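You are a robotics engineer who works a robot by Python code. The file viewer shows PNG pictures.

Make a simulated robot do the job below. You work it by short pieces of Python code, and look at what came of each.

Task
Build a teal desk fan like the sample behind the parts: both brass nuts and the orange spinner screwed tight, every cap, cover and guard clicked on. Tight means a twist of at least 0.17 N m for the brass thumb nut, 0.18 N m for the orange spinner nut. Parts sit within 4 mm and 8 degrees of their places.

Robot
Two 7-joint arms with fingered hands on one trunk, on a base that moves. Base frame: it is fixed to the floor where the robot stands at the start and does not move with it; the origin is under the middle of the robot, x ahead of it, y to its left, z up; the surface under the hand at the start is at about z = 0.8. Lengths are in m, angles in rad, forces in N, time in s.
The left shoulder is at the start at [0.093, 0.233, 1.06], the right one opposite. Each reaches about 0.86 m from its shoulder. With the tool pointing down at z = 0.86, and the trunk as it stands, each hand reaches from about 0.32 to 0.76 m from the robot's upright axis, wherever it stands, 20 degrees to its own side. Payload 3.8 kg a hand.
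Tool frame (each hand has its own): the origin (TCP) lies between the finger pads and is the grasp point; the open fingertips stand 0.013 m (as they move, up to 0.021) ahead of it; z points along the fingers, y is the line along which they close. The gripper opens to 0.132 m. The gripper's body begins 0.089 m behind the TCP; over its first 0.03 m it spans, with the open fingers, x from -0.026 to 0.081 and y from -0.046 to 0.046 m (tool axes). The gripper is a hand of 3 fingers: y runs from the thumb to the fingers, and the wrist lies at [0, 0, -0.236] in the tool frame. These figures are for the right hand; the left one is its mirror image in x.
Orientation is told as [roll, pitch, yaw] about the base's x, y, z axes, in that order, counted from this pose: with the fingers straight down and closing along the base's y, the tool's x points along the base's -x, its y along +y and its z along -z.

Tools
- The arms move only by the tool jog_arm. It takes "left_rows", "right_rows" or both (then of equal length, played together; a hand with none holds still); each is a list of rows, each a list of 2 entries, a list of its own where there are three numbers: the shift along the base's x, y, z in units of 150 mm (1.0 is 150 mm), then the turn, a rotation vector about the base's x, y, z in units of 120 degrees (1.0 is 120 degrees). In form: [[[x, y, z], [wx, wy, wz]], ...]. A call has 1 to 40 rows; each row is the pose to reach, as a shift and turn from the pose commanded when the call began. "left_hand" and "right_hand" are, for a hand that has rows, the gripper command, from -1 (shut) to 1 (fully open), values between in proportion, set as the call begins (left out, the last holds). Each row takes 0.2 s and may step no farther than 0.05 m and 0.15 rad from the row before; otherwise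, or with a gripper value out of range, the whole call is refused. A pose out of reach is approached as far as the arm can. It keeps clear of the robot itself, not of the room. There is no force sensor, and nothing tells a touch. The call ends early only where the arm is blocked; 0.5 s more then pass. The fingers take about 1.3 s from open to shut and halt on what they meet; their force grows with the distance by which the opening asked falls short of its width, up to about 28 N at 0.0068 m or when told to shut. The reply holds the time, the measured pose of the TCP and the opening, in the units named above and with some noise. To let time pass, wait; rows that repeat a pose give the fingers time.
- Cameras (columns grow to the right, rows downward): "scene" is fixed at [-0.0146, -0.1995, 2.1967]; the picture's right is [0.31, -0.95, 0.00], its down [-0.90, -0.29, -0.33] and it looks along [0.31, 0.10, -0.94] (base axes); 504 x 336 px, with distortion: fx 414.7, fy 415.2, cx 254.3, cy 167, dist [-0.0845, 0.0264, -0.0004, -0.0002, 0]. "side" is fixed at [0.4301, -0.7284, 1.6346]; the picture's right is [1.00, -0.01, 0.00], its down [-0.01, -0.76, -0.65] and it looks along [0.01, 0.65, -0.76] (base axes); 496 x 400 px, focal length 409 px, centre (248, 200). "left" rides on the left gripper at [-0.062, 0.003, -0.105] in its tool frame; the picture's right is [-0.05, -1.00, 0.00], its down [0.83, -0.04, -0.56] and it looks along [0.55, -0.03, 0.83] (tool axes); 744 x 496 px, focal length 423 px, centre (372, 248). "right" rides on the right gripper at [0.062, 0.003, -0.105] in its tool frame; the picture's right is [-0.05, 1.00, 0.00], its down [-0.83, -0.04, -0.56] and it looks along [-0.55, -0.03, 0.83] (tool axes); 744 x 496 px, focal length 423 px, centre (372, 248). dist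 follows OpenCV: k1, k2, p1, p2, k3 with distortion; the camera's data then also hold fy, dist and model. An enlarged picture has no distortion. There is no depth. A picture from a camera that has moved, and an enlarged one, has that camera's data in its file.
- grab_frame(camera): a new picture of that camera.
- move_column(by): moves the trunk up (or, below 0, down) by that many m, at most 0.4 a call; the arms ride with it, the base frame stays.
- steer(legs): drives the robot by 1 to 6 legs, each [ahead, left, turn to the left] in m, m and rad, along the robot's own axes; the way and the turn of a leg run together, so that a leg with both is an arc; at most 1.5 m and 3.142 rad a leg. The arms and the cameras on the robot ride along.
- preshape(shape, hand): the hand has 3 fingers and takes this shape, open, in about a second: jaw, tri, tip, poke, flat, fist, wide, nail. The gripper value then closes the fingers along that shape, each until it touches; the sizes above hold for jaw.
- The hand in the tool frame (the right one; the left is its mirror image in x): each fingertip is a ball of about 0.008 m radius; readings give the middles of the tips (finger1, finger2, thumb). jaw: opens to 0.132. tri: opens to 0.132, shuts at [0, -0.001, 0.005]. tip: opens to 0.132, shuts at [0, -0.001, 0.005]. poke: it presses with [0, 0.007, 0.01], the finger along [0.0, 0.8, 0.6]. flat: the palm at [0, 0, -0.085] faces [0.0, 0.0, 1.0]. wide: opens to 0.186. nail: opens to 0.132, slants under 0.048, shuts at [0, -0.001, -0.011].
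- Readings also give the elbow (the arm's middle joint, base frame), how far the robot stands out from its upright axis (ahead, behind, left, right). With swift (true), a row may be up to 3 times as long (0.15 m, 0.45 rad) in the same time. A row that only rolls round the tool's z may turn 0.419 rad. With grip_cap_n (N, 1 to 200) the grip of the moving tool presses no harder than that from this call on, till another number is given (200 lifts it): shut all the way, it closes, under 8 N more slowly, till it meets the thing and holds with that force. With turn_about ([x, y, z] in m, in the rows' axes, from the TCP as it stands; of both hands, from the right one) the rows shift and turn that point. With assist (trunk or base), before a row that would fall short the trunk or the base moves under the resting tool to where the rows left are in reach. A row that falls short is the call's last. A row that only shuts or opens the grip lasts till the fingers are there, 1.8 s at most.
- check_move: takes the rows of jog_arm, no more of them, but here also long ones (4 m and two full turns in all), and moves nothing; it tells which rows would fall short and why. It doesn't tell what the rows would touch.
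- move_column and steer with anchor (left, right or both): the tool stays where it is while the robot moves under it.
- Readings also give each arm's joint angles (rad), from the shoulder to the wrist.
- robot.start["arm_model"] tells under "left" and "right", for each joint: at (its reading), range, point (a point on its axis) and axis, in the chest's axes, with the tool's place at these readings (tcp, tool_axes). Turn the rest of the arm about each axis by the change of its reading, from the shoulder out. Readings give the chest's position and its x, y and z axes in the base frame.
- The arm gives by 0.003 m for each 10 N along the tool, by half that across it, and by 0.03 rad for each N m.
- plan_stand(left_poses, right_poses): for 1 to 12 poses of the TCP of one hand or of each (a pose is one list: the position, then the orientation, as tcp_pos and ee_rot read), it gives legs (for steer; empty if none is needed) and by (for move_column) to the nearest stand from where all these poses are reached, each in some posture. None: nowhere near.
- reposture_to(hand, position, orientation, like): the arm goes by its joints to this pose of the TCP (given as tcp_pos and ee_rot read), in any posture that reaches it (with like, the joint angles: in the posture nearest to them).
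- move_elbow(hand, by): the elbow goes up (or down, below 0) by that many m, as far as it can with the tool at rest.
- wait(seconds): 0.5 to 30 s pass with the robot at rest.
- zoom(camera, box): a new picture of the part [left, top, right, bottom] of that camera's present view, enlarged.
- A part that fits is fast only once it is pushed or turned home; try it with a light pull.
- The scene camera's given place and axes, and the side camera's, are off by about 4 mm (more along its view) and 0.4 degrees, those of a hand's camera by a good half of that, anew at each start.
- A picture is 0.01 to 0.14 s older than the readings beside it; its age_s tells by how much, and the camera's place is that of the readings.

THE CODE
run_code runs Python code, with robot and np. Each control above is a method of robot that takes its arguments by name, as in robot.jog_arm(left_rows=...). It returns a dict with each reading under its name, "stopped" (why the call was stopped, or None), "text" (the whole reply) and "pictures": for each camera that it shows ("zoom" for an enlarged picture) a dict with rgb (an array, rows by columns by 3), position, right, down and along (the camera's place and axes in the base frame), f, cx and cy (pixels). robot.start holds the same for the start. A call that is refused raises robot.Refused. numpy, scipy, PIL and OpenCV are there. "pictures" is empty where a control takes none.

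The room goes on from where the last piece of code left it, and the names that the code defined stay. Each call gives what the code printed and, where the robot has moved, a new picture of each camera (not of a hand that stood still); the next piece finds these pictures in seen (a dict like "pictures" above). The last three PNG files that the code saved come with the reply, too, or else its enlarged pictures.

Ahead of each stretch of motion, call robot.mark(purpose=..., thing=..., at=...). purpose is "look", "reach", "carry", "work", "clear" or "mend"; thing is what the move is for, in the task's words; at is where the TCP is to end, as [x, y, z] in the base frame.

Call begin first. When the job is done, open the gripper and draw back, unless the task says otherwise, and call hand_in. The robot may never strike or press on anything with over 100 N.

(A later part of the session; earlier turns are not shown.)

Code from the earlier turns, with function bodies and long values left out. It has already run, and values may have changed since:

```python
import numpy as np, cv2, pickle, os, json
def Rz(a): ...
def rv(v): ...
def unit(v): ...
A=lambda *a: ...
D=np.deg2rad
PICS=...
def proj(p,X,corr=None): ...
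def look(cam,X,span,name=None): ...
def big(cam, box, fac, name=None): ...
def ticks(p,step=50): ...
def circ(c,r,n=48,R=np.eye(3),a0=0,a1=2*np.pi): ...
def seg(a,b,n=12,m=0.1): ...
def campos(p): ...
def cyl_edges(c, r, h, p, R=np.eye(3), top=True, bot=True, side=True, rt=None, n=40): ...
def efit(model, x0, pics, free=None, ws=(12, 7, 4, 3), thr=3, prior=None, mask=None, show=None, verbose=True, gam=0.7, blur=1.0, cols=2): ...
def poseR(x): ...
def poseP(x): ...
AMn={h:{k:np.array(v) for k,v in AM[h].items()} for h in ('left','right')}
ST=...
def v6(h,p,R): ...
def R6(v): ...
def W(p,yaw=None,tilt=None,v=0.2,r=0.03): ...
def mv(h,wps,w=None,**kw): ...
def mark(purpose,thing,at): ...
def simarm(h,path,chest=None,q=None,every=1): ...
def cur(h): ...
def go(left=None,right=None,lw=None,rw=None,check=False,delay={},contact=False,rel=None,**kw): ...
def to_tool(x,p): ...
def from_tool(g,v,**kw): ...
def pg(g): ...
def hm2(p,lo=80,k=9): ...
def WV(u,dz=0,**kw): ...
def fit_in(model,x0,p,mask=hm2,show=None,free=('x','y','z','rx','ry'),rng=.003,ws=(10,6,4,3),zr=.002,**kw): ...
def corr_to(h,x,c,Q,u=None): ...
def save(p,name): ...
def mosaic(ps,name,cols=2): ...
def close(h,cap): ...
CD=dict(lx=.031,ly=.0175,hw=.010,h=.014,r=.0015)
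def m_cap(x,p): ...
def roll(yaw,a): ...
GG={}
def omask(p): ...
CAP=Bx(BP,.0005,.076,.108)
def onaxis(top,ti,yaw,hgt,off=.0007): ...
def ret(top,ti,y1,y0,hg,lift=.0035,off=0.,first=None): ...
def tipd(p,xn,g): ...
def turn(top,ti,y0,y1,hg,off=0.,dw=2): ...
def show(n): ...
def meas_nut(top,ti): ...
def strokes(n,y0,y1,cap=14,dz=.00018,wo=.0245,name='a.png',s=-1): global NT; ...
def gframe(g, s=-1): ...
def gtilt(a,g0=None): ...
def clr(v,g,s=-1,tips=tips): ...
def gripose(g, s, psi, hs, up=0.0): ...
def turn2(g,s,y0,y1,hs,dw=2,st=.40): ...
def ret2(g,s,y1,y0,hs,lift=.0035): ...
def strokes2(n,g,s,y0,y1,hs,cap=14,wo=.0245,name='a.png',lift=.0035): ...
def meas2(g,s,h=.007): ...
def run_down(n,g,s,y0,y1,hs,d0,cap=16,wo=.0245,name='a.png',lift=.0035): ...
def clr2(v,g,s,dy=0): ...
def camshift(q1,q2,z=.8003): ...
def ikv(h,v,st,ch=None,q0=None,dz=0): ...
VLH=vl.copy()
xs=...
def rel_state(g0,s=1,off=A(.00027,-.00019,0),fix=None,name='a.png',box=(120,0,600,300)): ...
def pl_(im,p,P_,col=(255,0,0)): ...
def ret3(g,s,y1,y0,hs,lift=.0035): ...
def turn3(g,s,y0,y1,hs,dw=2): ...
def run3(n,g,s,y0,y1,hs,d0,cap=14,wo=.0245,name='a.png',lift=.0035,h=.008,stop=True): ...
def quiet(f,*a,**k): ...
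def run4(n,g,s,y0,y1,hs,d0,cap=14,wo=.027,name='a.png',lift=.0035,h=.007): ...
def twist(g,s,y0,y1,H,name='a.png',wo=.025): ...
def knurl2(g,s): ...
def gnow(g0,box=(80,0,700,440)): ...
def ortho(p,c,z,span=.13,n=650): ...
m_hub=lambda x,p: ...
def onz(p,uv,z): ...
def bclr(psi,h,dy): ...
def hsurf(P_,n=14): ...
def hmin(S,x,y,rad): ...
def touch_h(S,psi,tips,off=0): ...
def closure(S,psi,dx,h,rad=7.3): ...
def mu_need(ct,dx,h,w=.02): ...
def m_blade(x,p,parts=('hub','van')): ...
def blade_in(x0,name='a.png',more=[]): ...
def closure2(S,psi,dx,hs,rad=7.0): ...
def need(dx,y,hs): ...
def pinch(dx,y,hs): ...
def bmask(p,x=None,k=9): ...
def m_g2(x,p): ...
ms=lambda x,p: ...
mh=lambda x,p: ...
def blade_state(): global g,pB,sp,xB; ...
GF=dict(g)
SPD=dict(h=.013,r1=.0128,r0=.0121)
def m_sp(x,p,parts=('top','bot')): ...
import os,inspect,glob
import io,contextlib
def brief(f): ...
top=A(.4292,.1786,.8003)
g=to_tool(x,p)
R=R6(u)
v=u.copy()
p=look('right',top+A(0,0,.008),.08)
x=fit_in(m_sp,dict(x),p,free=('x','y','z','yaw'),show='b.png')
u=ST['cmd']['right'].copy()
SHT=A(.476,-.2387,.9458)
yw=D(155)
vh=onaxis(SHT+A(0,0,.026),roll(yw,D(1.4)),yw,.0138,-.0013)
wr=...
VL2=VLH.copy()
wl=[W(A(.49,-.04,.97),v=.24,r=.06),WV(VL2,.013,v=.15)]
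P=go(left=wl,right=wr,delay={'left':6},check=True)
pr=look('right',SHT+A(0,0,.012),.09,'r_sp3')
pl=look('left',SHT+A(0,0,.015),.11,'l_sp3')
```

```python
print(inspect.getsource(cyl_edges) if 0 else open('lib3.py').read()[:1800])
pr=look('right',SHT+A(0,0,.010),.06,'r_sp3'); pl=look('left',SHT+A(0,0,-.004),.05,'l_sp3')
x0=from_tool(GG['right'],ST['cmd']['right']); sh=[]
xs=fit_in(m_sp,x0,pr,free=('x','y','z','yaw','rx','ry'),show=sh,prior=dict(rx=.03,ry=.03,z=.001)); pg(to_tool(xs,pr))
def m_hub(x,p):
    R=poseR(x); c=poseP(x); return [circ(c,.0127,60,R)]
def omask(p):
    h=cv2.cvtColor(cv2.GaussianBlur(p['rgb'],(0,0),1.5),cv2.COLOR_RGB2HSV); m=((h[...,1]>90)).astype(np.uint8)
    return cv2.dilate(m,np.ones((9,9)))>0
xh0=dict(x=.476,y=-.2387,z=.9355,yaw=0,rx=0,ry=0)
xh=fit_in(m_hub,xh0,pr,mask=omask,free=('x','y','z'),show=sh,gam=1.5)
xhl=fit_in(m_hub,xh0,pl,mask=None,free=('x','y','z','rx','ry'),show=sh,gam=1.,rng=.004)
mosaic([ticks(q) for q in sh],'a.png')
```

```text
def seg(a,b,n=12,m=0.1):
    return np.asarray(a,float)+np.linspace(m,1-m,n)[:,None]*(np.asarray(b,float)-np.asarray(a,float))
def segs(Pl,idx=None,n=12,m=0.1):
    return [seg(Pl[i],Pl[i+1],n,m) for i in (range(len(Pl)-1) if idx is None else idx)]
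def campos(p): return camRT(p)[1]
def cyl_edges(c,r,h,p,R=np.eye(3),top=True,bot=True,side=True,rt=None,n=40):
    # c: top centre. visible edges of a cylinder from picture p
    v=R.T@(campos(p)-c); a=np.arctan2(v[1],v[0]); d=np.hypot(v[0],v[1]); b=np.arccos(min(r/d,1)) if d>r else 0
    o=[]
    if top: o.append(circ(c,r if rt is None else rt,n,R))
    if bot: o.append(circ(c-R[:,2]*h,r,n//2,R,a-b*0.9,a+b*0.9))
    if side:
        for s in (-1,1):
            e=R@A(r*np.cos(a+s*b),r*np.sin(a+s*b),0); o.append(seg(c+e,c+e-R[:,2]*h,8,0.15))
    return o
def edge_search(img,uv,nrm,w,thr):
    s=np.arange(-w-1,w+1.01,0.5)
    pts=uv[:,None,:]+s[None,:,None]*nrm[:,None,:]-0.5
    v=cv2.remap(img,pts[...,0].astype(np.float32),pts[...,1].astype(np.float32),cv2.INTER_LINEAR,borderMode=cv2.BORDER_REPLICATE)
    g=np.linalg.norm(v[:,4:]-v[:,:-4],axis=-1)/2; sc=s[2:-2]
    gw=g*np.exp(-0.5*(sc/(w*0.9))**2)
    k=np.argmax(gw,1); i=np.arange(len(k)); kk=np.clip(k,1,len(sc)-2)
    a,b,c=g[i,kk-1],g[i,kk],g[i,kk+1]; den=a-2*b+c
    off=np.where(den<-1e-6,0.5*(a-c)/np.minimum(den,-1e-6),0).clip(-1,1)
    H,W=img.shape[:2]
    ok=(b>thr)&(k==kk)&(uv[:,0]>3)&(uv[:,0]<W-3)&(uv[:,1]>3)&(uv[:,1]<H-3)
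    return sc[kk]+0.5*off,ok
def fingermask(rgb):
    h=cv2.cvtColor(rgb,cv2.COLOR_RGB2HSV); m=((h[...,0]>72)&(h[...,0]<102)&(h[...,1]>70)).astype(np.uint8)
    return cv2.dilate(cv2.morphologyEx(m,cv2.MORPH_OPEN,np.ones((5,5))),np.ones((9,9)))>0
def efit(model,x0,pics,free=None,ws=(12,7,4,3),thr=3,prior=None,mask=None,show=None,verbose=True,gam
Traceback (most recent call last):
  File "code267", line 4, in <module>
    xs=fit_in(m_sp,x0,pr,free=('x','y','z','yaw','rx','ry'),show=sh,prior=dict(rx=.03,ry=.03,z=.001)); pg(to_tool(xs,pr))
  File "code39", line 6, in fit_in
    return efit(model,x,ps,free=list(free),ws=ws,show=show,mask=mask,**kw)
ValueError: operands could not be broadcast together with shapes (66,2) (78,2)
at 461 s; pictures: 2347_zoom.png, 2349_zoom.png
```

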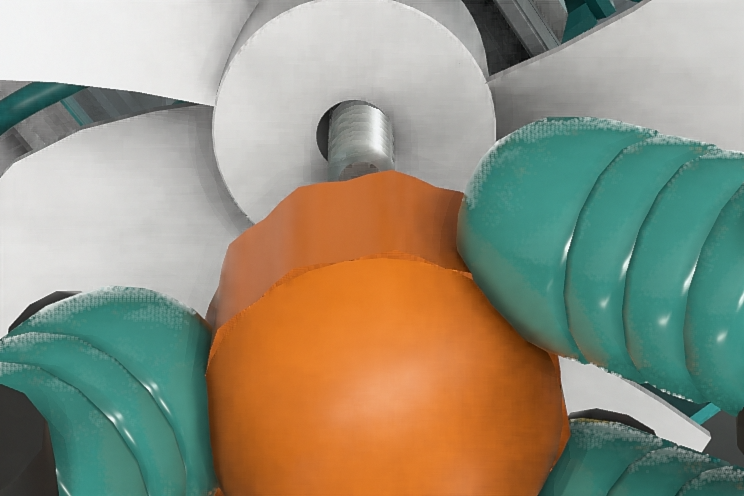

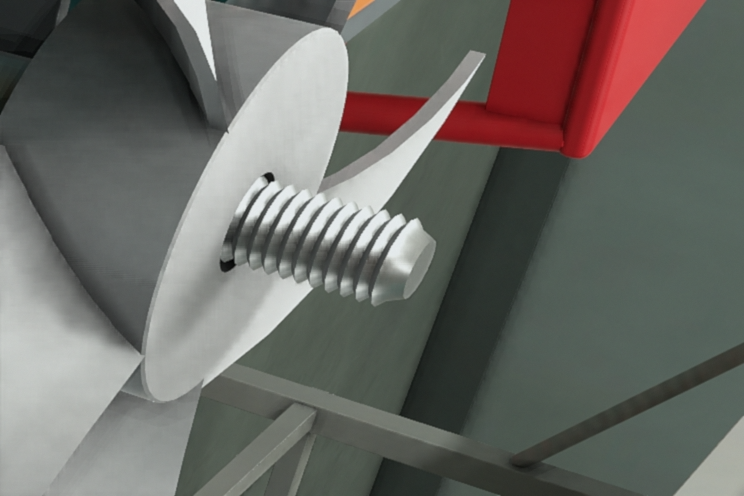

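```python
def m_sp(x,p,parts=('top','bot')):
    R=poseR(x); c=poseP(x); g=lambda k:x.get(k,SPD[k]); an=np.arange(25)*np.pi/12; rr=np.where(np.arange(25)%2==0,g('r1'),g('r0'))
    V=np.c_[rr*np.cos(an),rr*np.sin(an),0*an]; o=[]; cp=R.T@(campos(p)-c); ac=np.arctan2(cp[1],cp[0]); el=np.arctan2(cp[2]-g('h'),np.hypot(*cp[:2]))
    vis=p.setdefault('_vis',{}).setdefault('sp',[np.cos((an[i]+an[i+1])/2-ac) for i in range(24)]); th=p['_vis'].setdefault('spt',-.55 if el>.8 else -.1)
    for i in range(24):
        if 'top' in parts and vis[i]>th: o.append(seg(c+R@(V[i]+A(0,0,g('h'))),c+R@(V[i+1]+A(0,0,g('h'))),3,.2))
        if 'bot' in parts and vis[i]>.45: o.append(seg(c+R@V[i],c+R@V[i+1],3,.2))
    if 'dome' in parts: o.append(circ(c+R[:,2]*g('h'),g('r0'),20,R,ac+np.pi-.5,ac+np.pi+.5))
    return o
pr=look('right',SHT+A(0,0,.018),.075,'r_sp3')
x0=from_tool(GG['right'],ST['cmd']['right']); sh=[]
xs=fit_in(m_sp,x0,pr,free=('x','y','z','yaw','rx','ry'),show=sh,prior=dict(rx=.03,ry=.03,z=.001)); pg(to_tool(xs,pr))
def m_hub(x,p):
    R=poseR(x); c=poseP(x); return [circ(c,.0127,60,R)]
def omask(p):
    h=cv2.cvtColor(cv2.GaussianBlur(p['rgb'],(0,0),1.5),cv2.COLOR_RGB2HSV); m=((h[...,1]>90)).astype(np.uint8)
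    return cv2.dilate(m,np.ones((9,9)))>0
xh0=dict(x=.476,y=-.2387,z=.9355,yaw=0,rx=0,ry=0)
xh=fit_in(m_hub,xh0,pr,mask=omask,free=('x','y','z'),show=sh,gam=1.5)
xhl=fit_in(m_hub,xh0,pl,mask=None,free=('x','y','z','rx','ry'),show=sh,gam=1.,rng=.004)
mosaic([ticks(q) for q in sh],'a.png')
```

```text
{'x': 0.47633, 'y': -0.23945, 'z': 0.97169, 'yaw': 0.47704, 'rx': -0.00155, 'ry': 0.003} med res 0.39 px, inl 0.98 n 52 sd [0.12 0.11 0.31 8.52 6.31 3.65]
in hand mm [ 0.12 -1.4  13.72] axis tilt deg [-0.05  1.26] x-axis [ 0.6105 -0.7918 -0.0179]
{'x': 0.47777, 'y': -0.23804, 'z': 0.93519, 'yaw': 0.0, 'rx': 0.0, 'ry': 0.0} med res 0.17 px, inl 0.97 n 38 sd [0.12 0.07 0.41]
{'x': 0.47687, 'y': -0.23461, 'z': 0.93488, 'yaw': 0.0, 'rx': -0.0113, 'ry': 0.01523} med res 0.36 px, inl 0.90 n 60 sd [0.12 0.34 0.1  1.87 1.76]
at 461 s; pictures: a.png
```

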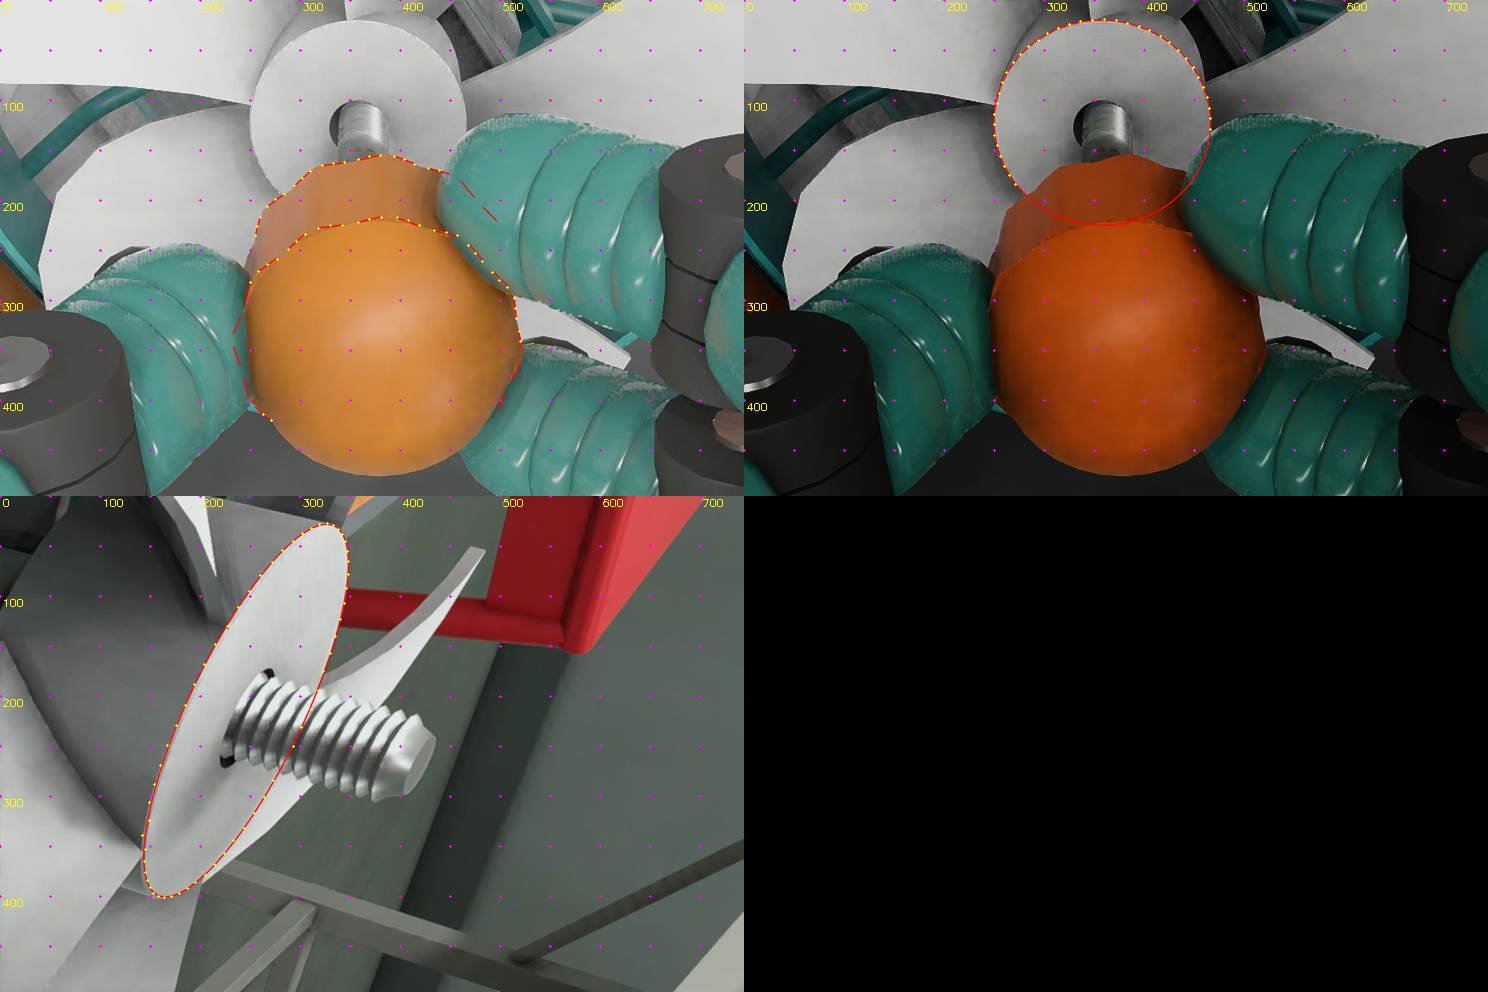

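```python
pz=look('right',A(.4775,-.2385,.94),.02); save(ticks(pz),'a.png')
def m_sh(x,p):
    c=poseP(x); R=poseR(x); return cyl_edges(c+R[:,2]*-.0014,.003,.0092,p,R,top=False,bot=True)+[circ(c,.0019,20,R)]
sh=[]
xt=fit_in(m_sh,dict(x=.4775,y=-.2386,z=.9459,yaw=0,rx=0,ry=0),pz,mask=omask,free=('x','y'),show=sh,gam=1.,rng=.0012,zr=0)
plz=look('left',poseP(xhl)+A(0,0,.006),.022)
xtl=fit_in(lambda x,p:[circ(poseP(x),.0019,20)],dict(x=.4768,y=-.2352,z=.9457,yaw=0,rx=0,ry=0),plz,mask=None,free=('x','z'),show=sh,gam=1.,rng=.0012,zr=.001)
pc=look('left',CAP,.07); 
try:
    xc=fit_in(m_cap,dict(x=.466,y=-.163,z=.9125-CD['h'],yaw=GF['yaw']-np.pi/2,rx=0,ry=0),pc,free=('x','y','z'),show=sh)
except Exception as e: print(e)
print(CD)
mosaic([ticks(q) for q in sh],'b.png')
```

```text
{'x': 0.47817, 'y': -0.23798, 'z': 0.9459, 'yaw': 0.0, 'rx': 0.0, 'ry': 0.0} med res 0.92 px, inl 0.58 n 26 sd [0.02 0.02]
{'x': 0.47655, 'y': -0.2356, 'z': 0.94573, 'yaw': 0.0, 'rx': 0.0, 'ry': 0.0} med res 0.55 px, inl 0.83 n 18 sd [0.03 0.01]
{'x': 0.469, 'y': -0.1615, 'z': 0.9012, 'yaw': 0.11711, 'rx': 0.0, 'ry': 0.0} med res 0.71 px, inl 0.78 n 37 sd [0.15 0.24 0.19]
{'lx': 0.03127131967472861, 'ly': 0.017441899828697368, 'hw': 0.01, 'h': 0.013146806540710222, 'r': 0.0015}
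at 461 s; pictures: a.png, b.png
```

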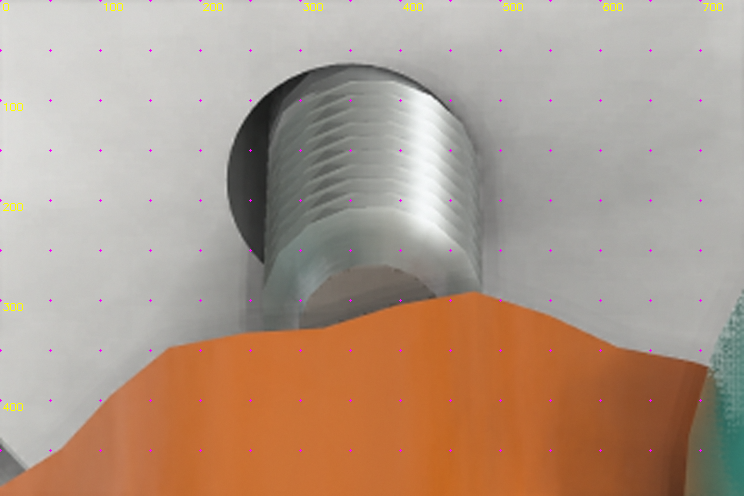

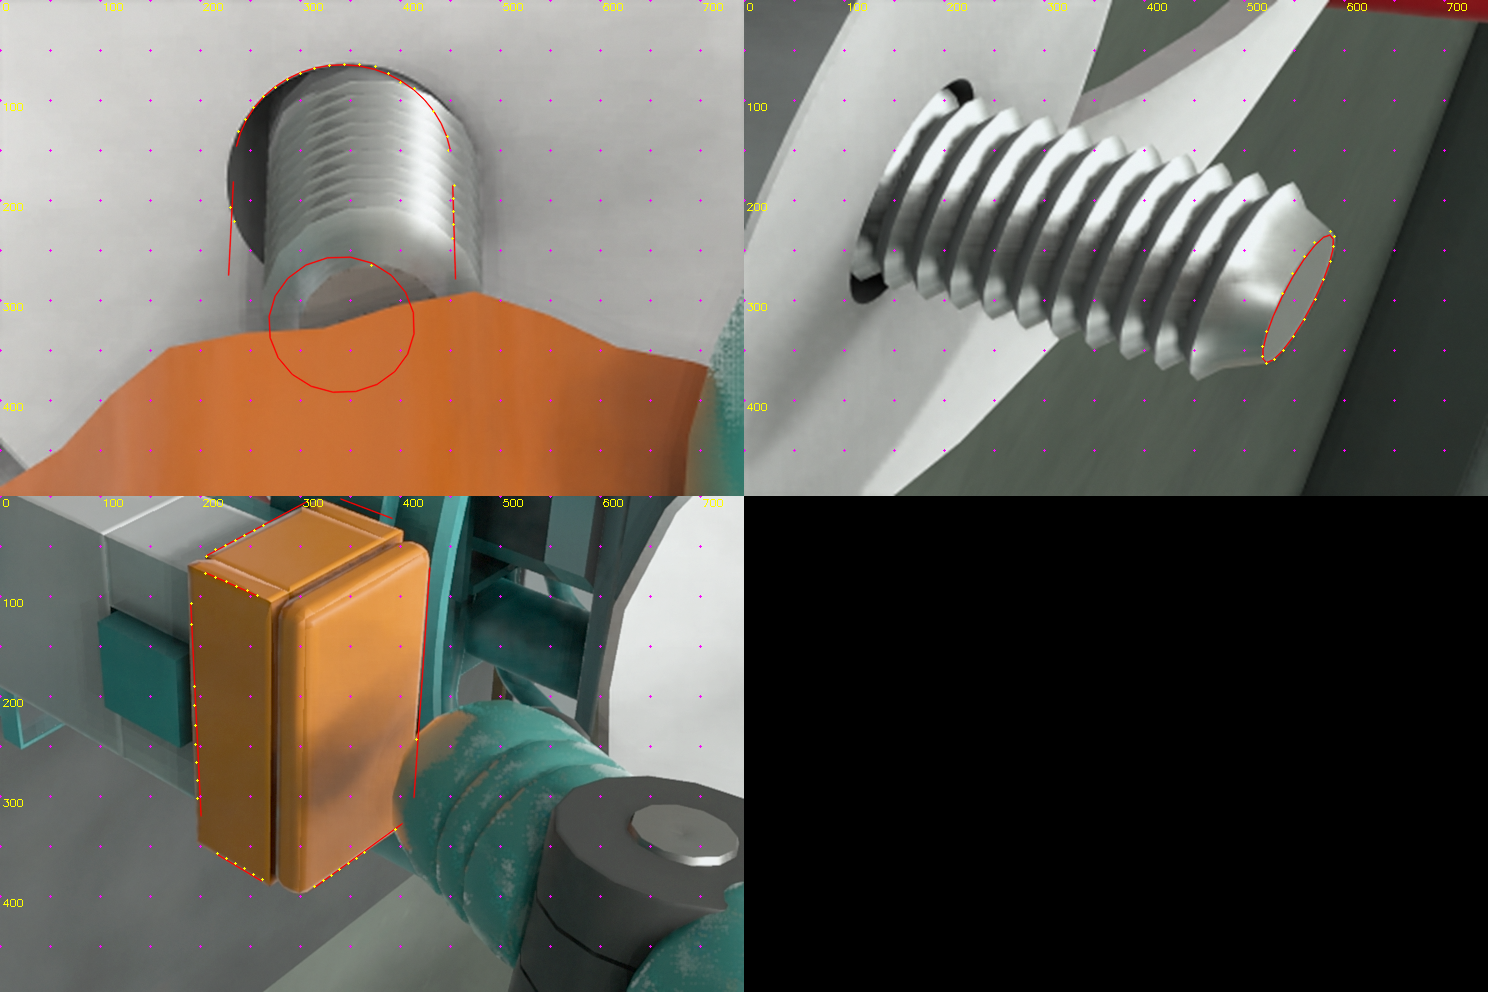

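```python
T0=onz(pz,(372,333),.9459); print(T0, T0-poseP(xh))
dT=T0-poseP(xh)
u=ST['cmd']['left'].copy(); vl=u.copy(); vl[:3]=A(u[0]-.0005,u[1]+.0005,u[2]-.0145); print(vl)
mark('work','fan (steady it for the spinner nut)',vl)
r=mv('left',[WV(vl,v=.04)],contact='left')
pr=look('right',SHT+A(0,0,.018),.075,'r_sp3'); sh=[]
xs=fit_in(m_sp,xs,pr,free=('x','y','z','yaw','rx','ry'),show=sh,prior=dict(rx=.03,ry=.03,z=.001)); pg(to_tool(xs,pr))
xh2=fit_in(m_hub,xh,pr,mask=omask,free=('x','y','z'),show=sh,gam=1.5)
pl=look('left',SHT+A(0,0,-.004),.05,'l_sp3')
xhl2=fit_in(m_hub,xhl,pl,mask=None,free=('x','y','z','rx','ry'),show=sh,gam=1.,rng=.004)
pg_=big('right',[200,0,580,260],2)
g=fit_in(lambda x,p:m_g2(x,p)[:2],dict(GF,x=.477,y=-.2385),pg_,mask=lambda p:bmask(p,dict(xh2,z=xh2['z']-.0144,yaw=0),3)&False,show=sh,ws=(5,3,3))
mosaic(sh,'a.png')
```

```text
[ 0.4776 -0.2386  0.9459] [-0.0002 -0.0005  0.0107]
[ 0.467  -0.1385  0.8932 -0.0542 -0.7497  0.0413]
t 461.9 left p [ 0.469  -0.1382  0.8983] yaw -3.24 tilt [-43.64   2.36] | meas-cmd mm [2.  0.3 5.1] deg [-0.14 -0.69 -0.01] | w 0.0479 tips [[-0.0123, 0.0297, 0.0048], [0.0125, 0.0299, 0.0056], [-0.0002, -0.0353, 0.0044]] q [2.032, 0.787, -1.278, 2.162, -1.6, 0.805, 0.133]
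{'x': 0.47629, 'y': -0.23944, 'z': 0.97156, 'yaw': 0.48057, 'rx': -0.00235, 'ry': 0.00247} med res 0.37 px, inl 1.00 n 53 sd [0.13 0.11 0.35 8.42 5.8  3.67]
in hand mm [ 0.08 -1.39 13.85] axis tilt deg [-0.09  1.23] x-axis [ 0.6077 -0.794  -0.0181]
{'x': 0.47801, 'y': -0.24015, 'z': 0.9353, 'yaw': 0.0, 'rx': 0.0, 'ry': 0.0} med res 0.17 px, inl 0.97 n 38 sd [0.11 0.07 0.4 ]
{'x': 0.47678, 'y': -0.2352, 'z': 0.9348, 'yaw': 0.0, 'rx': -0.01094, 'ry': 0.00654} med res 0.27 px, inl 0.92 n 60 sd [0.18 0.53 0.12 1.52 1.57]
{'x': 0.47652, 'y': -0.24072, 'z': 0.87043, 'yaw': 1.68791, 'rx': -0.0015, 'ry': 0.0071} med res 0.88 px, inl 0.58 n 176 sd [0.17 0.13 0.16 5.12 5.91]
at 462 s; pictures: scene, left, side, a.png
```

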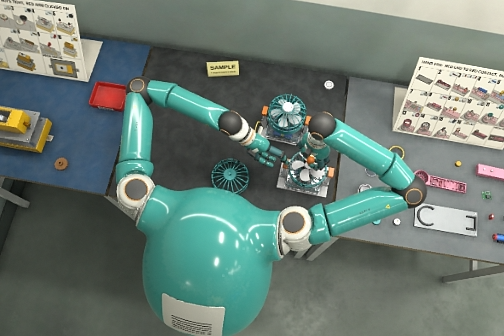

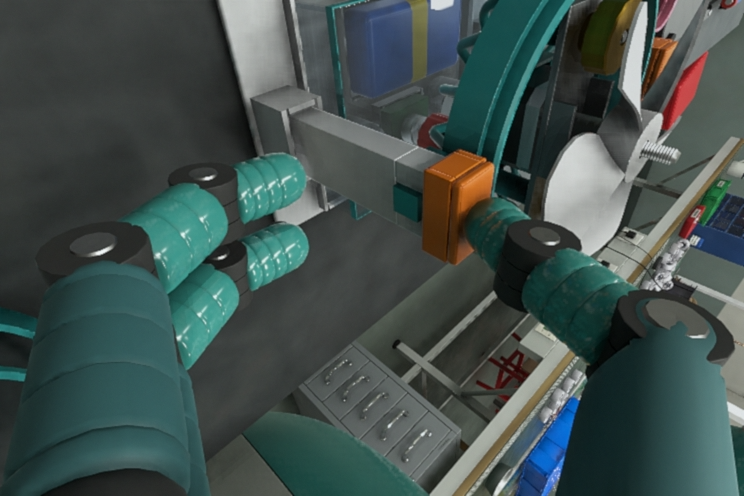

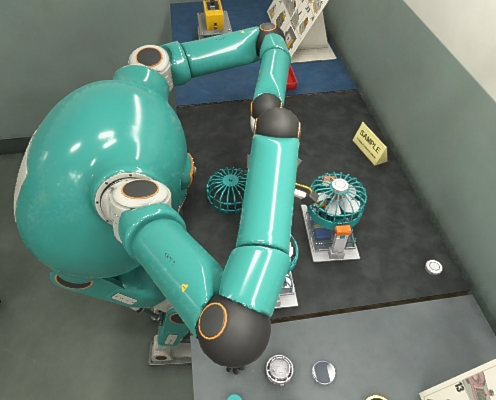

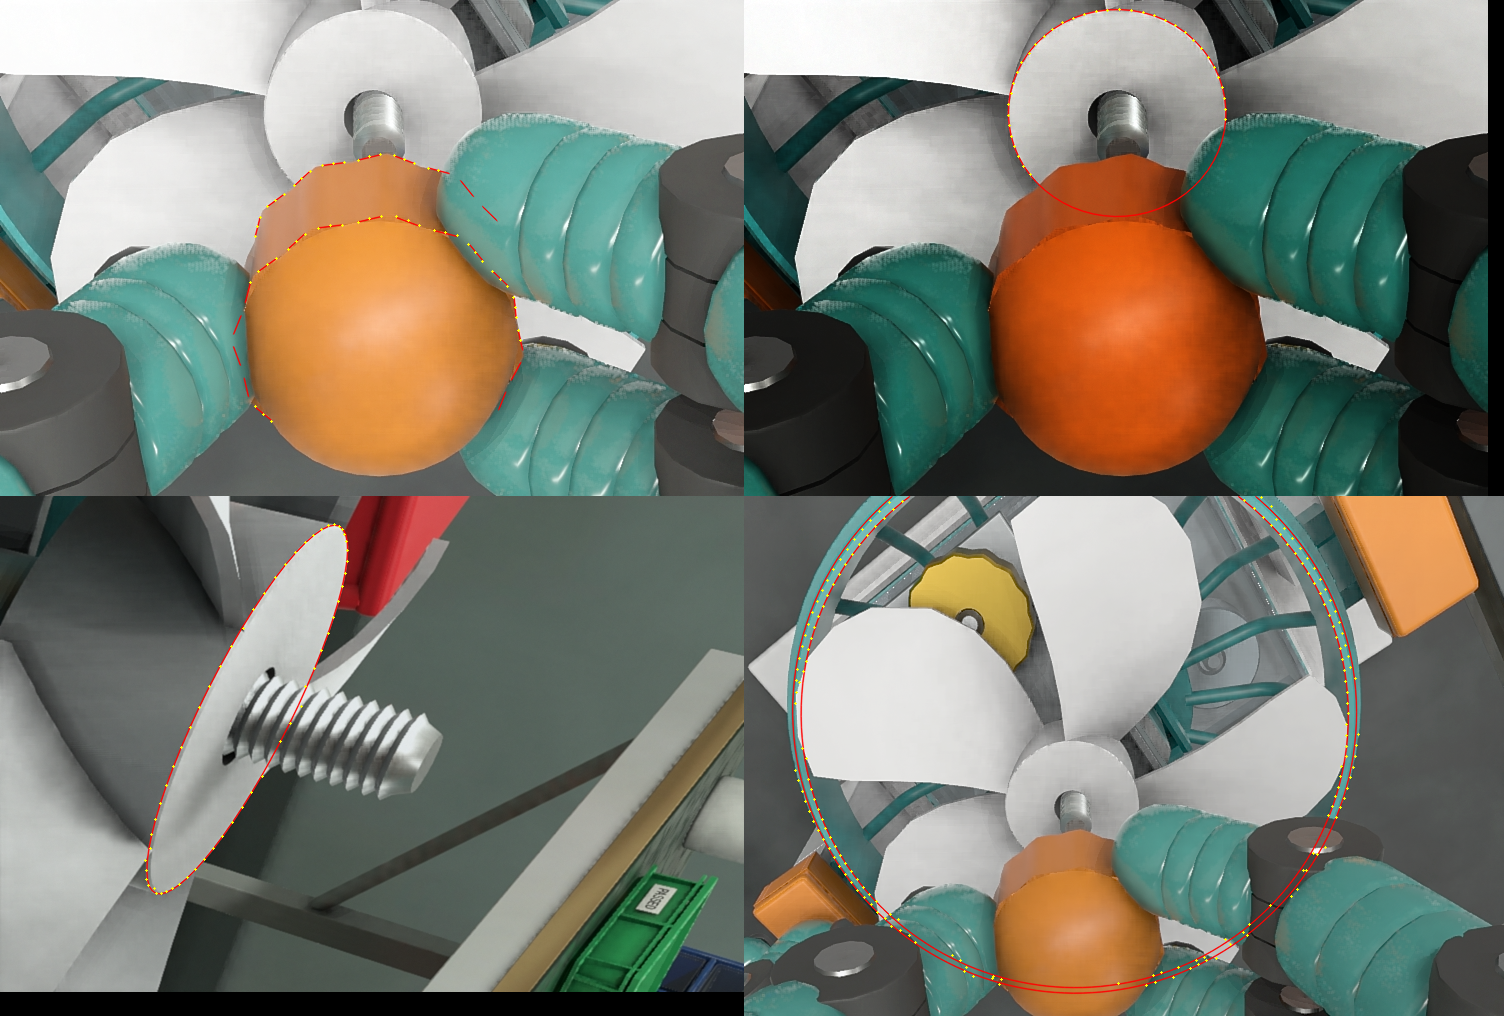

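```python
T1=poseP(xh2)+dT; print(T1); AXT=A(-.002,.005)
Q=rv([AXT[0],AXT[1],0])@Rz(xs['yaw'])
v=corr_to('right',xs,T1+A(0,0,.0035),Q,u=ST['cmd']['right']); print(v)
mark('carry','orange spinner nut',v)
r=mv('right',[WV(v,v=.06)])
pl=look('left',T1+A(0,0,.004),.06,'l_sp4'); pr=look('right',T1+A(0,0,.008),.075,'r_sp4'); sh=[]
xs=fit_in(m_sp,from_tool(to_tool(xs,PICS['r_sp3']),ST['cmd']['right']),pr,free=('x','y','z','yaw','rx','ry'),show=sh,prior=dict(rx=.03,ry=.03,z=.001)); pg(to_tool(xs,pr))
xh3=fit_in(m_hub,xh2,pr,mask=omask,free=('x','y'),show=sh,gam=1.5,zr=0,rng=.002)
mosaic(sh+[ticks(pl)],'a.png')
```

```text
[ 0.4778 -0.2407  0.946 ]
[ 0.4774 -0.2416  0.9634  2.7046 -0.0208  0.0156]
t 463.0 right p [ 0.4773 -0.2415  0.9632] yaw 154.93 tilt [-1.2   0.88] | meas-cmd mm [-0.3  0.6 -0.6] deg [-0.11 -0.03 -0.04] | w 0.0166 tips [[0.0119, 0.0126, 0.0055], [-0.012, 0.0128, 0.0053], [0.0, -0.0199, 0.0039]] q [1.894, 1.628, -0.775, 2.375, 2.112, -1.791, -2.862]
{'x': 0.47789, 'y': -0.24057, 'z': 0.94938, 'yaw': 0.48051, 'rx': -0.02067, 'ry': 0.00504} med res 0.41 px, inl 0.91 n 47 sd [0.23 0.16 0.64 9.04 8.85 4.36]
in hand mm [ 0.21 -1.42 13.82] axis tilt deg [-0.53  0.27] x-axis [ 0.6074 -0.7943 -0.0093]
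{'x': 0.47745, 'y': -0.23977, 'z': 0.9353, 'yaw': 0.0, 'rx': 0.0, 'ry': 0.0} med res 0.22 px, inl 0.88 n 24 sd [0.04 0.05]
at 463 s; pictures: scene, right, side, a.png
```

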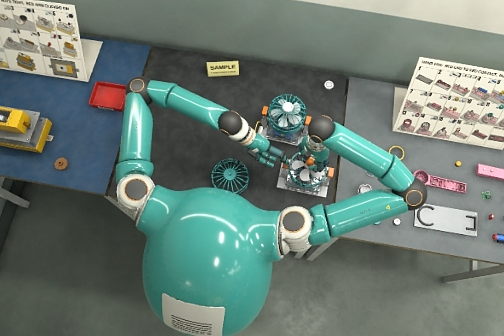

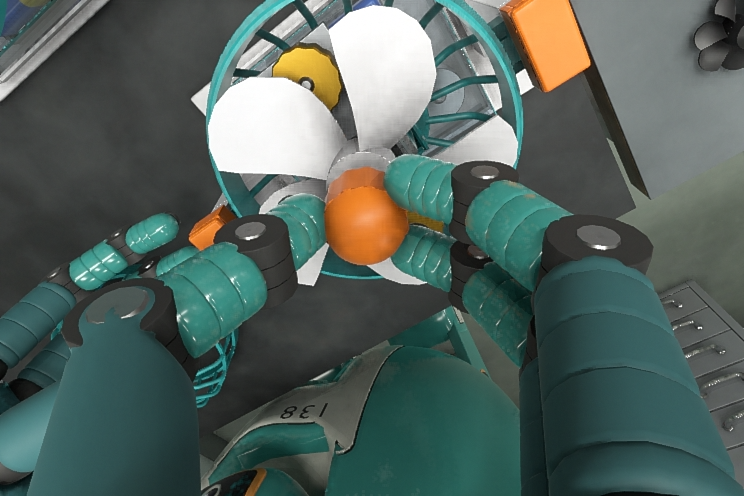

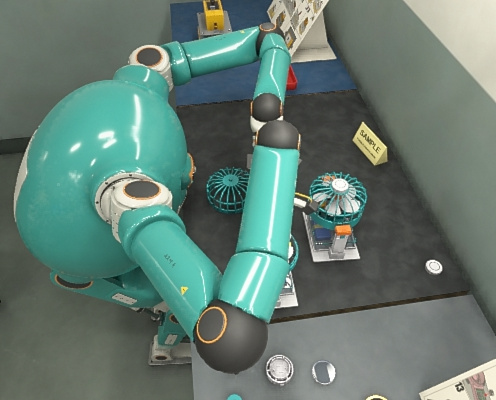

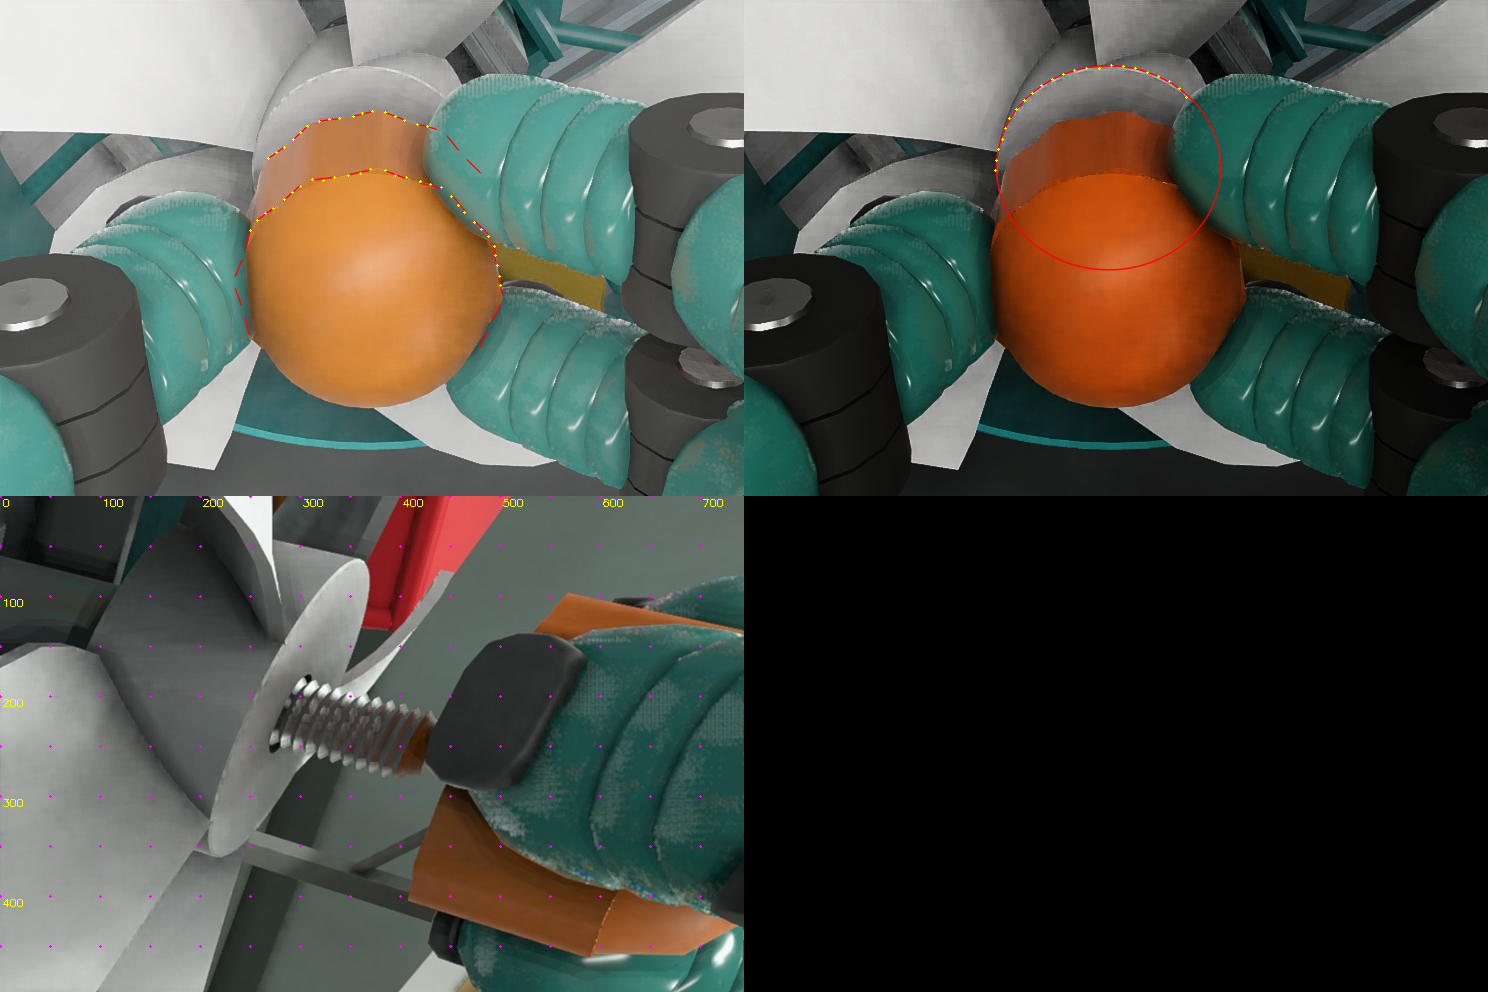

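```python
u=ST['cmd']['right'].copy(); v=u.copy(); v[:2]+=A(-.00075,.00027)
v2=v.copy(); v2[2]-=.0078
mark('carry','orange spinner nut',v2)
r=mv('right',np.array([v+A(0,0,-.001,0,0,0),v+A(0,0,-.003,0,0,0),v+A(0,0,-.0055,0,0,0),v2]),contact='right')
def spnow(x0,name=None,hub=True,showf='a.png'):
    global xs,xhn
    pl=look('left',T1+A(0,0,.0),.06); pr=look('right',T1+A(0,0,.003),.075,name); sh=[]
    xs=fit_in(m_sp,x0,pr,free=('x','y','z','yaw','rx','ry'),show=sh,prior=dict(rx=.03,ry=.03,z=.001),zr=.003); pg(to_tool(xs,pr))
    mosaic(sh+[ticks(pl)],showf); return pr,pl
GG['right']=to_tool(xs,PICS['r_sp4'])
pr,pl=spnow(from_tool(GG['right'],cur('right')))
```

```text
t 464.2 right p [ 0.4778 -0.2402  0.9543] yaw 154.87 tilt [-1.24  0.84] | meas-cmd mm [ 1.3  1.  -1.2] deg [-0.06 -0.03 -0.04] | w 0.0166 tips [[0.0119, 0.0126, 0.0055], [-0.012, 0.0128, 0.0053], [0.0, -0.0199, 0.0039]] q [1.888, 1.635, -0.812, 2.395, 2.087, -1.759, -2.868]
{'x': 0.47838, 'y': -0.23925, 'z': 0.94036, 'yaw': 0.48301, 'rx': -0.01764, 'ry': 0.00718} med res 0.30 px, inl 0.96 n 47 sd [0.32 0.2  0.89 9.09 7.62 4.76]
in hand mm [ 0.16 -1.41 13.88] axis tilt deg [-0.29  0.39] x-axis [ 0.6046 -0.7965 -0.0085]
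at 464 s; pictures: scene, right, side, a.png
```

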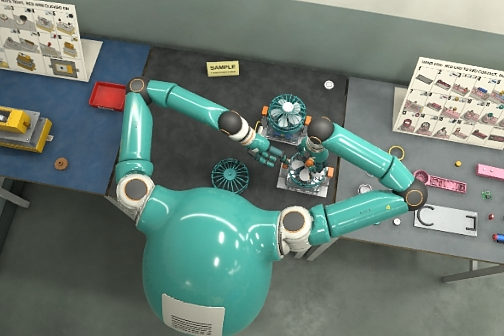

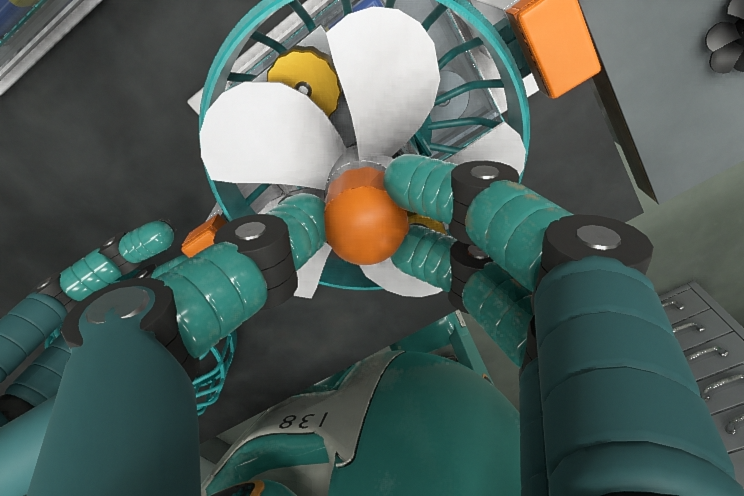

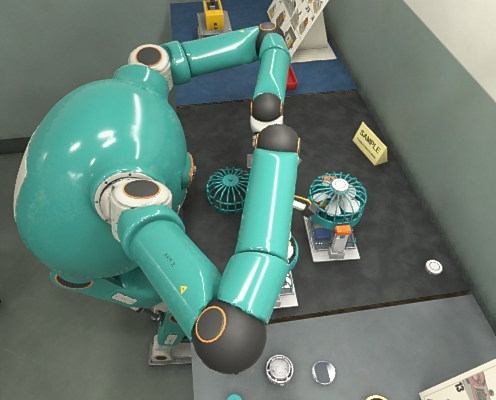

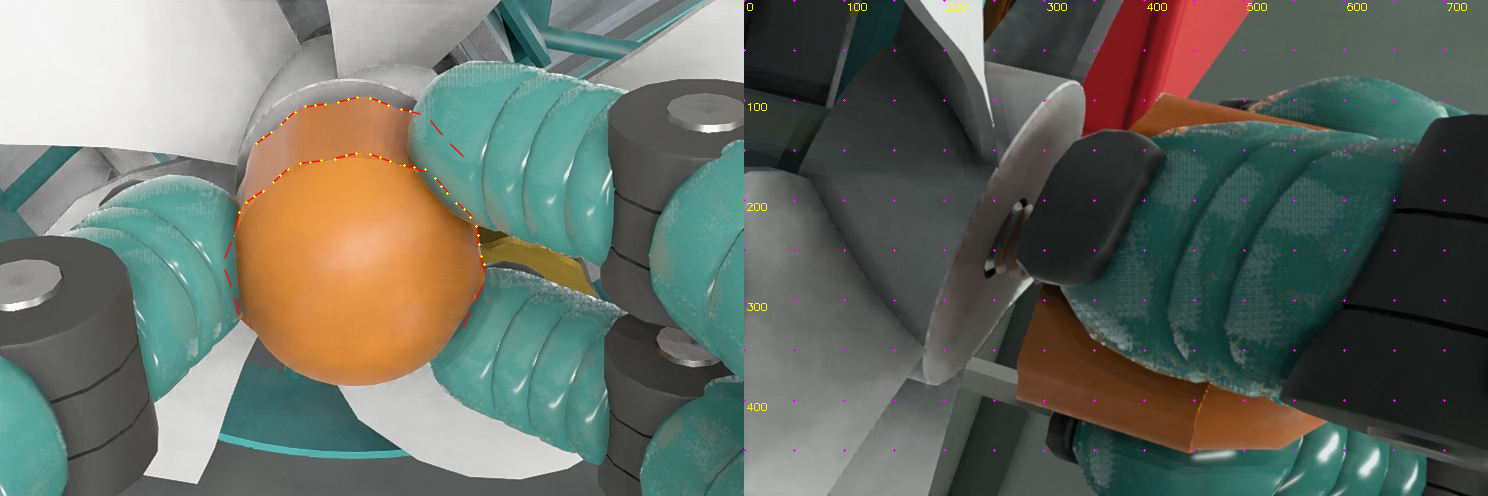

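```python
def notor(p):
    h=cv2.cvtColor(cv2.GaussianBlur(p['rgb'],(0,0),1.5),cv2.COLOR_RGB2HSV); m=((h[...,0]>4)&(h[...,0]<20)&(h[...,1]>120)).astype(np.uint8); return m
def gapL(pl,show=None):
    # lowest orange pixel along the shaft direction at both flanks, against the hub's top rim
    global xhl2
    with contextlib.redirect_stdout(io.StringIO()): xhl2=efit(m_hub,xhl2,[pl],free=['x','z'],ws=(6,4,3),gam=1.,mask=lambda p:hm2(p)|(cv2.dilate(notor(p),np.ones((7,7)))>0),show=show)
    c=poseP(xhl2); R=poseR(xhl2); cp=campos(pl); d=unit(np.cross(R[:,2],cp-c)); m=cv2.morphologyEx(notor(pl),cv2.MORPH_OPEN,np.ones((3,3))).astype(np.float32); out=[]
    for s in (-1,1):
        zs=np.arange(-.003,.02,.00005); uv=proj(pl,c+s*d*.0116+zs[:,None]*R[:,2])-.5
        v=cv2.remap(m,uv[None,:,0].astype(np.float32),uv[None,:,1].astype(np.float32),cv2.INTER_LINEAR)[0]; i=np.argmax(v>.5); out.append(round(zs[i]*1000,2) if v.max()>.5 else None)
    print('gap (both flanks, near rim) mm',out,'hub',c); return out
gapL(pl)
u=ST['cmd']['right'].copy(); v2=u.copy(); v2[2]-=.0038
r=mv('right',np.array([u+A(0,0,-.0013,0,0,0),u+A(0,0,-.0027,0,0,0),v2]),contact='right')
pr,pl=spnow(from_tool(GG['right'],cur('right'))); gapL(pl)
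```

```text
gap (both flanks, near rim) mm [np.float64(4.9), np.float64(5.3)] hub [ 0.4771 -0.2352  0.9347]
t 465.0 right p [ 0.4766 -0.2402  0.9519] yaw 154.87 tilt [-1.13  0.83] | meas-cmd mm [-0.   1.   0.3] deg [-0.06  0.07 -0.05] | w 0.0166 tips [[0.0119, 0.0126, 0.0055], [-0.012, 0.0128, 0.0053], [0.0, -0.0199, 0.0039]] q [1.88, 1.639, -0.812, 2.402, 2.08, -1.751, -2.868]
{'x': 0.47714, 'y': -0.23925, 'z': 0.93838, 'yaw': 0.48207, 'rx': -0.01071, 'ry': 0.00697} med res 0.36 px, inl 0.98 n 47 sd [0.25 0.17 0.68 9.55 8.24 4.57]
in hand mm [ 0.17 -1.45 13.5 ] axis tilt deg [-0.17  0.65] x-axis [ 0.6053 -0.7959 -0.0109]
gap (both flanks, near rim) mm [np.float64(2.2), np.float64(2.25)] hub [ 0.4772 -0.2352  0.9346]
at 465 s; pictures: scene, right, side, a.png
```

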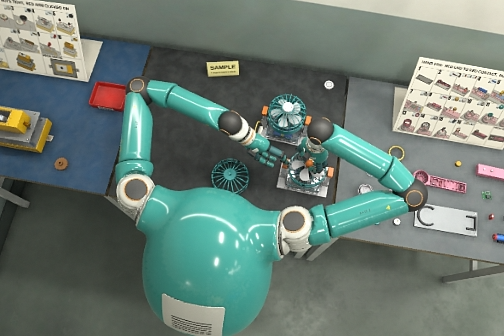

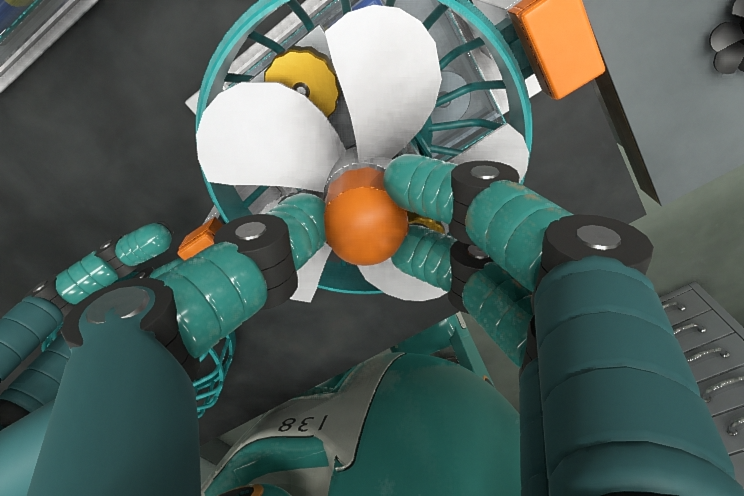

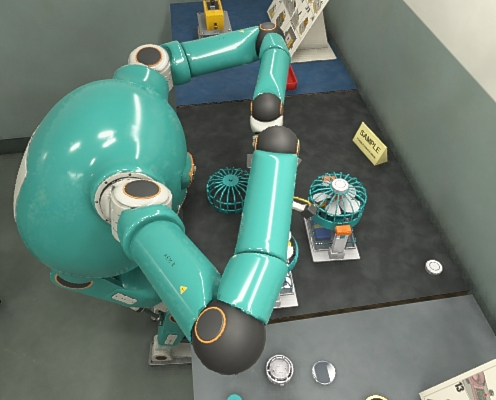

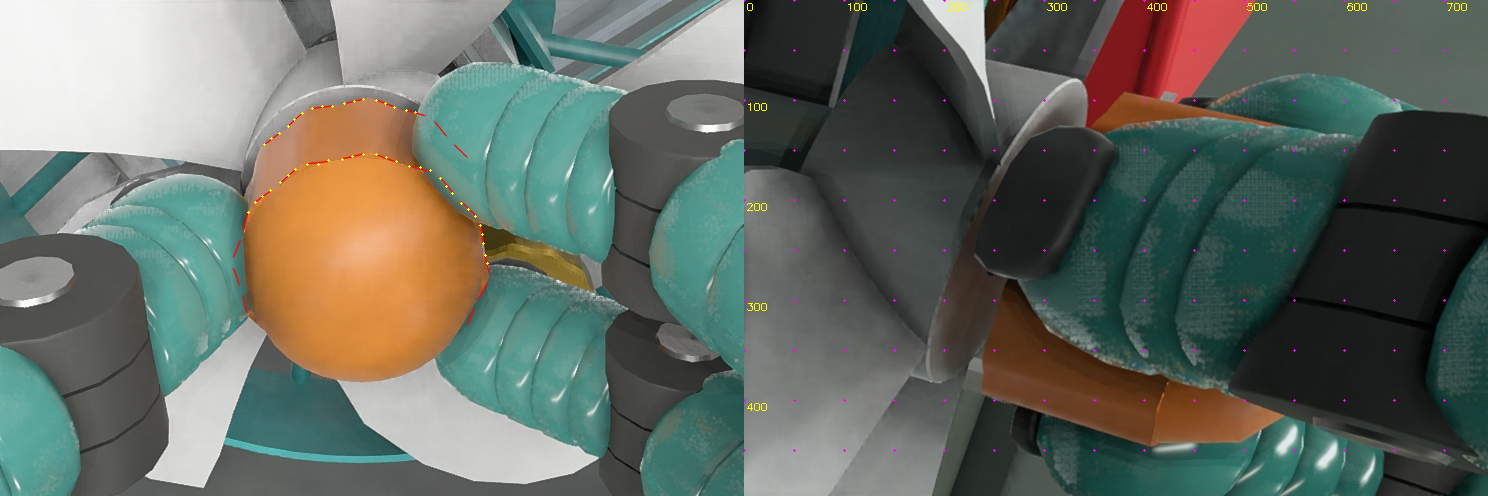

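```python
print(AMn['right']['range'])
u=ST['cmd']['right'].copy(); gS=A(.00015,-.0014,.0137)
AX=unit(A(.007,.003,1)); c=u[:3]+R6(u)@gS; print(c)
def ease(n,k=2):
    w=np.ones(n)
    for i in range(k): w[i]=w[-1-i]=(i+1)/(k+1)
    return np.cumsum(w)/w.sum()
def screw2(v0,c,ax,dpsi,dz,step=.39,h='right'):
    n=max(3,int(np.ceil(abs(dpsi)/step))+2); out=[]; Rs=R6(v0)
    for s in ease(n,2 if n>4 else 1):
        Q=rv(ax*dpsi*s); v=v6(h,c+Q@(v0[:3]-c)+ax*dz*s,Q@Rs); v[3]+=2*np.pi*np.round((v0[3]+dpsi*s-v[3])/(2*np.pi)); out.append(v)
    return np.array(out)
P=screw2(u,c,AX,D(-330),-.001)
go(right=P,check=True); print(np.degrees(np.diff(P[:,3])).round(1))
q=np.array(ST['r']['right_joint angles']); simarm('right',P,every=3)
```

```text
[[-1.1519  2.9671]
 [-0.4014  2.5656]
 [-2.5656  2.5656]
 [ 0.0349  2.5133]
 [-2.8623  2.8623]
 [-2.0071  2.0071]
 [-3.002   3.002 ]]
[ 0.4771 -0.2403  0.9379]
17 rows: every row is in reach
right fingertips at the last pose, as now bent (base frame): [[0.489, -0.253, 0.946], [0.466, -0.255, 0.946], [0.475, -0.221, 0.946]]
[-14.7 -22.  -22.  -22.  -22.  -22.  -22.  -22.  -22.  -22.  -22.  -22.  -22.  -22.  -14.7  -7.3]
[ 0.476 -0.241  0.952] 148 [ 1.88  1.64 -0.82  2.4   2.08 -1.75 -2.75] err 0.0000 0.000 [ 0.4  -0.52  1.13]
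[ 0.476 -0.24   0.951] 89 [ 2.    1.68 -0.97  2.4   2.09 -1.69 -1.76] err 0.0000 0.000 [ 0.4  -0.52  1.14]
[ 0.477 -0.239  0.951] 23 [ 2.08  1.71 -1.07  2.41  2.09 -1.65 -0.63] err 0.0000 0.000 [ 0.39 -0.52  1.15]
[ 0.478 -0.24   0.951] -43 [ 2.15  1.72 -1.13  2.42  2.07 -1.63  0.52] err 0.0000 0.000 [ 0.38 -0.52  1.15]
[ 0.478 -0.241  0.951] -109 [ 2.2   1.71 -1.19  2.43  2.06 -1.64  1.68] err 0.0000 0.000 [ 0.39 -0.52  1.15]
[ 0.477 -0.241  0.951] -168 [ 2.28  1.7  -1.29  2.42  2.07 -1.64  2.7 ] err 0.0000 0.000 [ 0.39 -0.52  1.16]
at 465 s; pictures: scene, side
```

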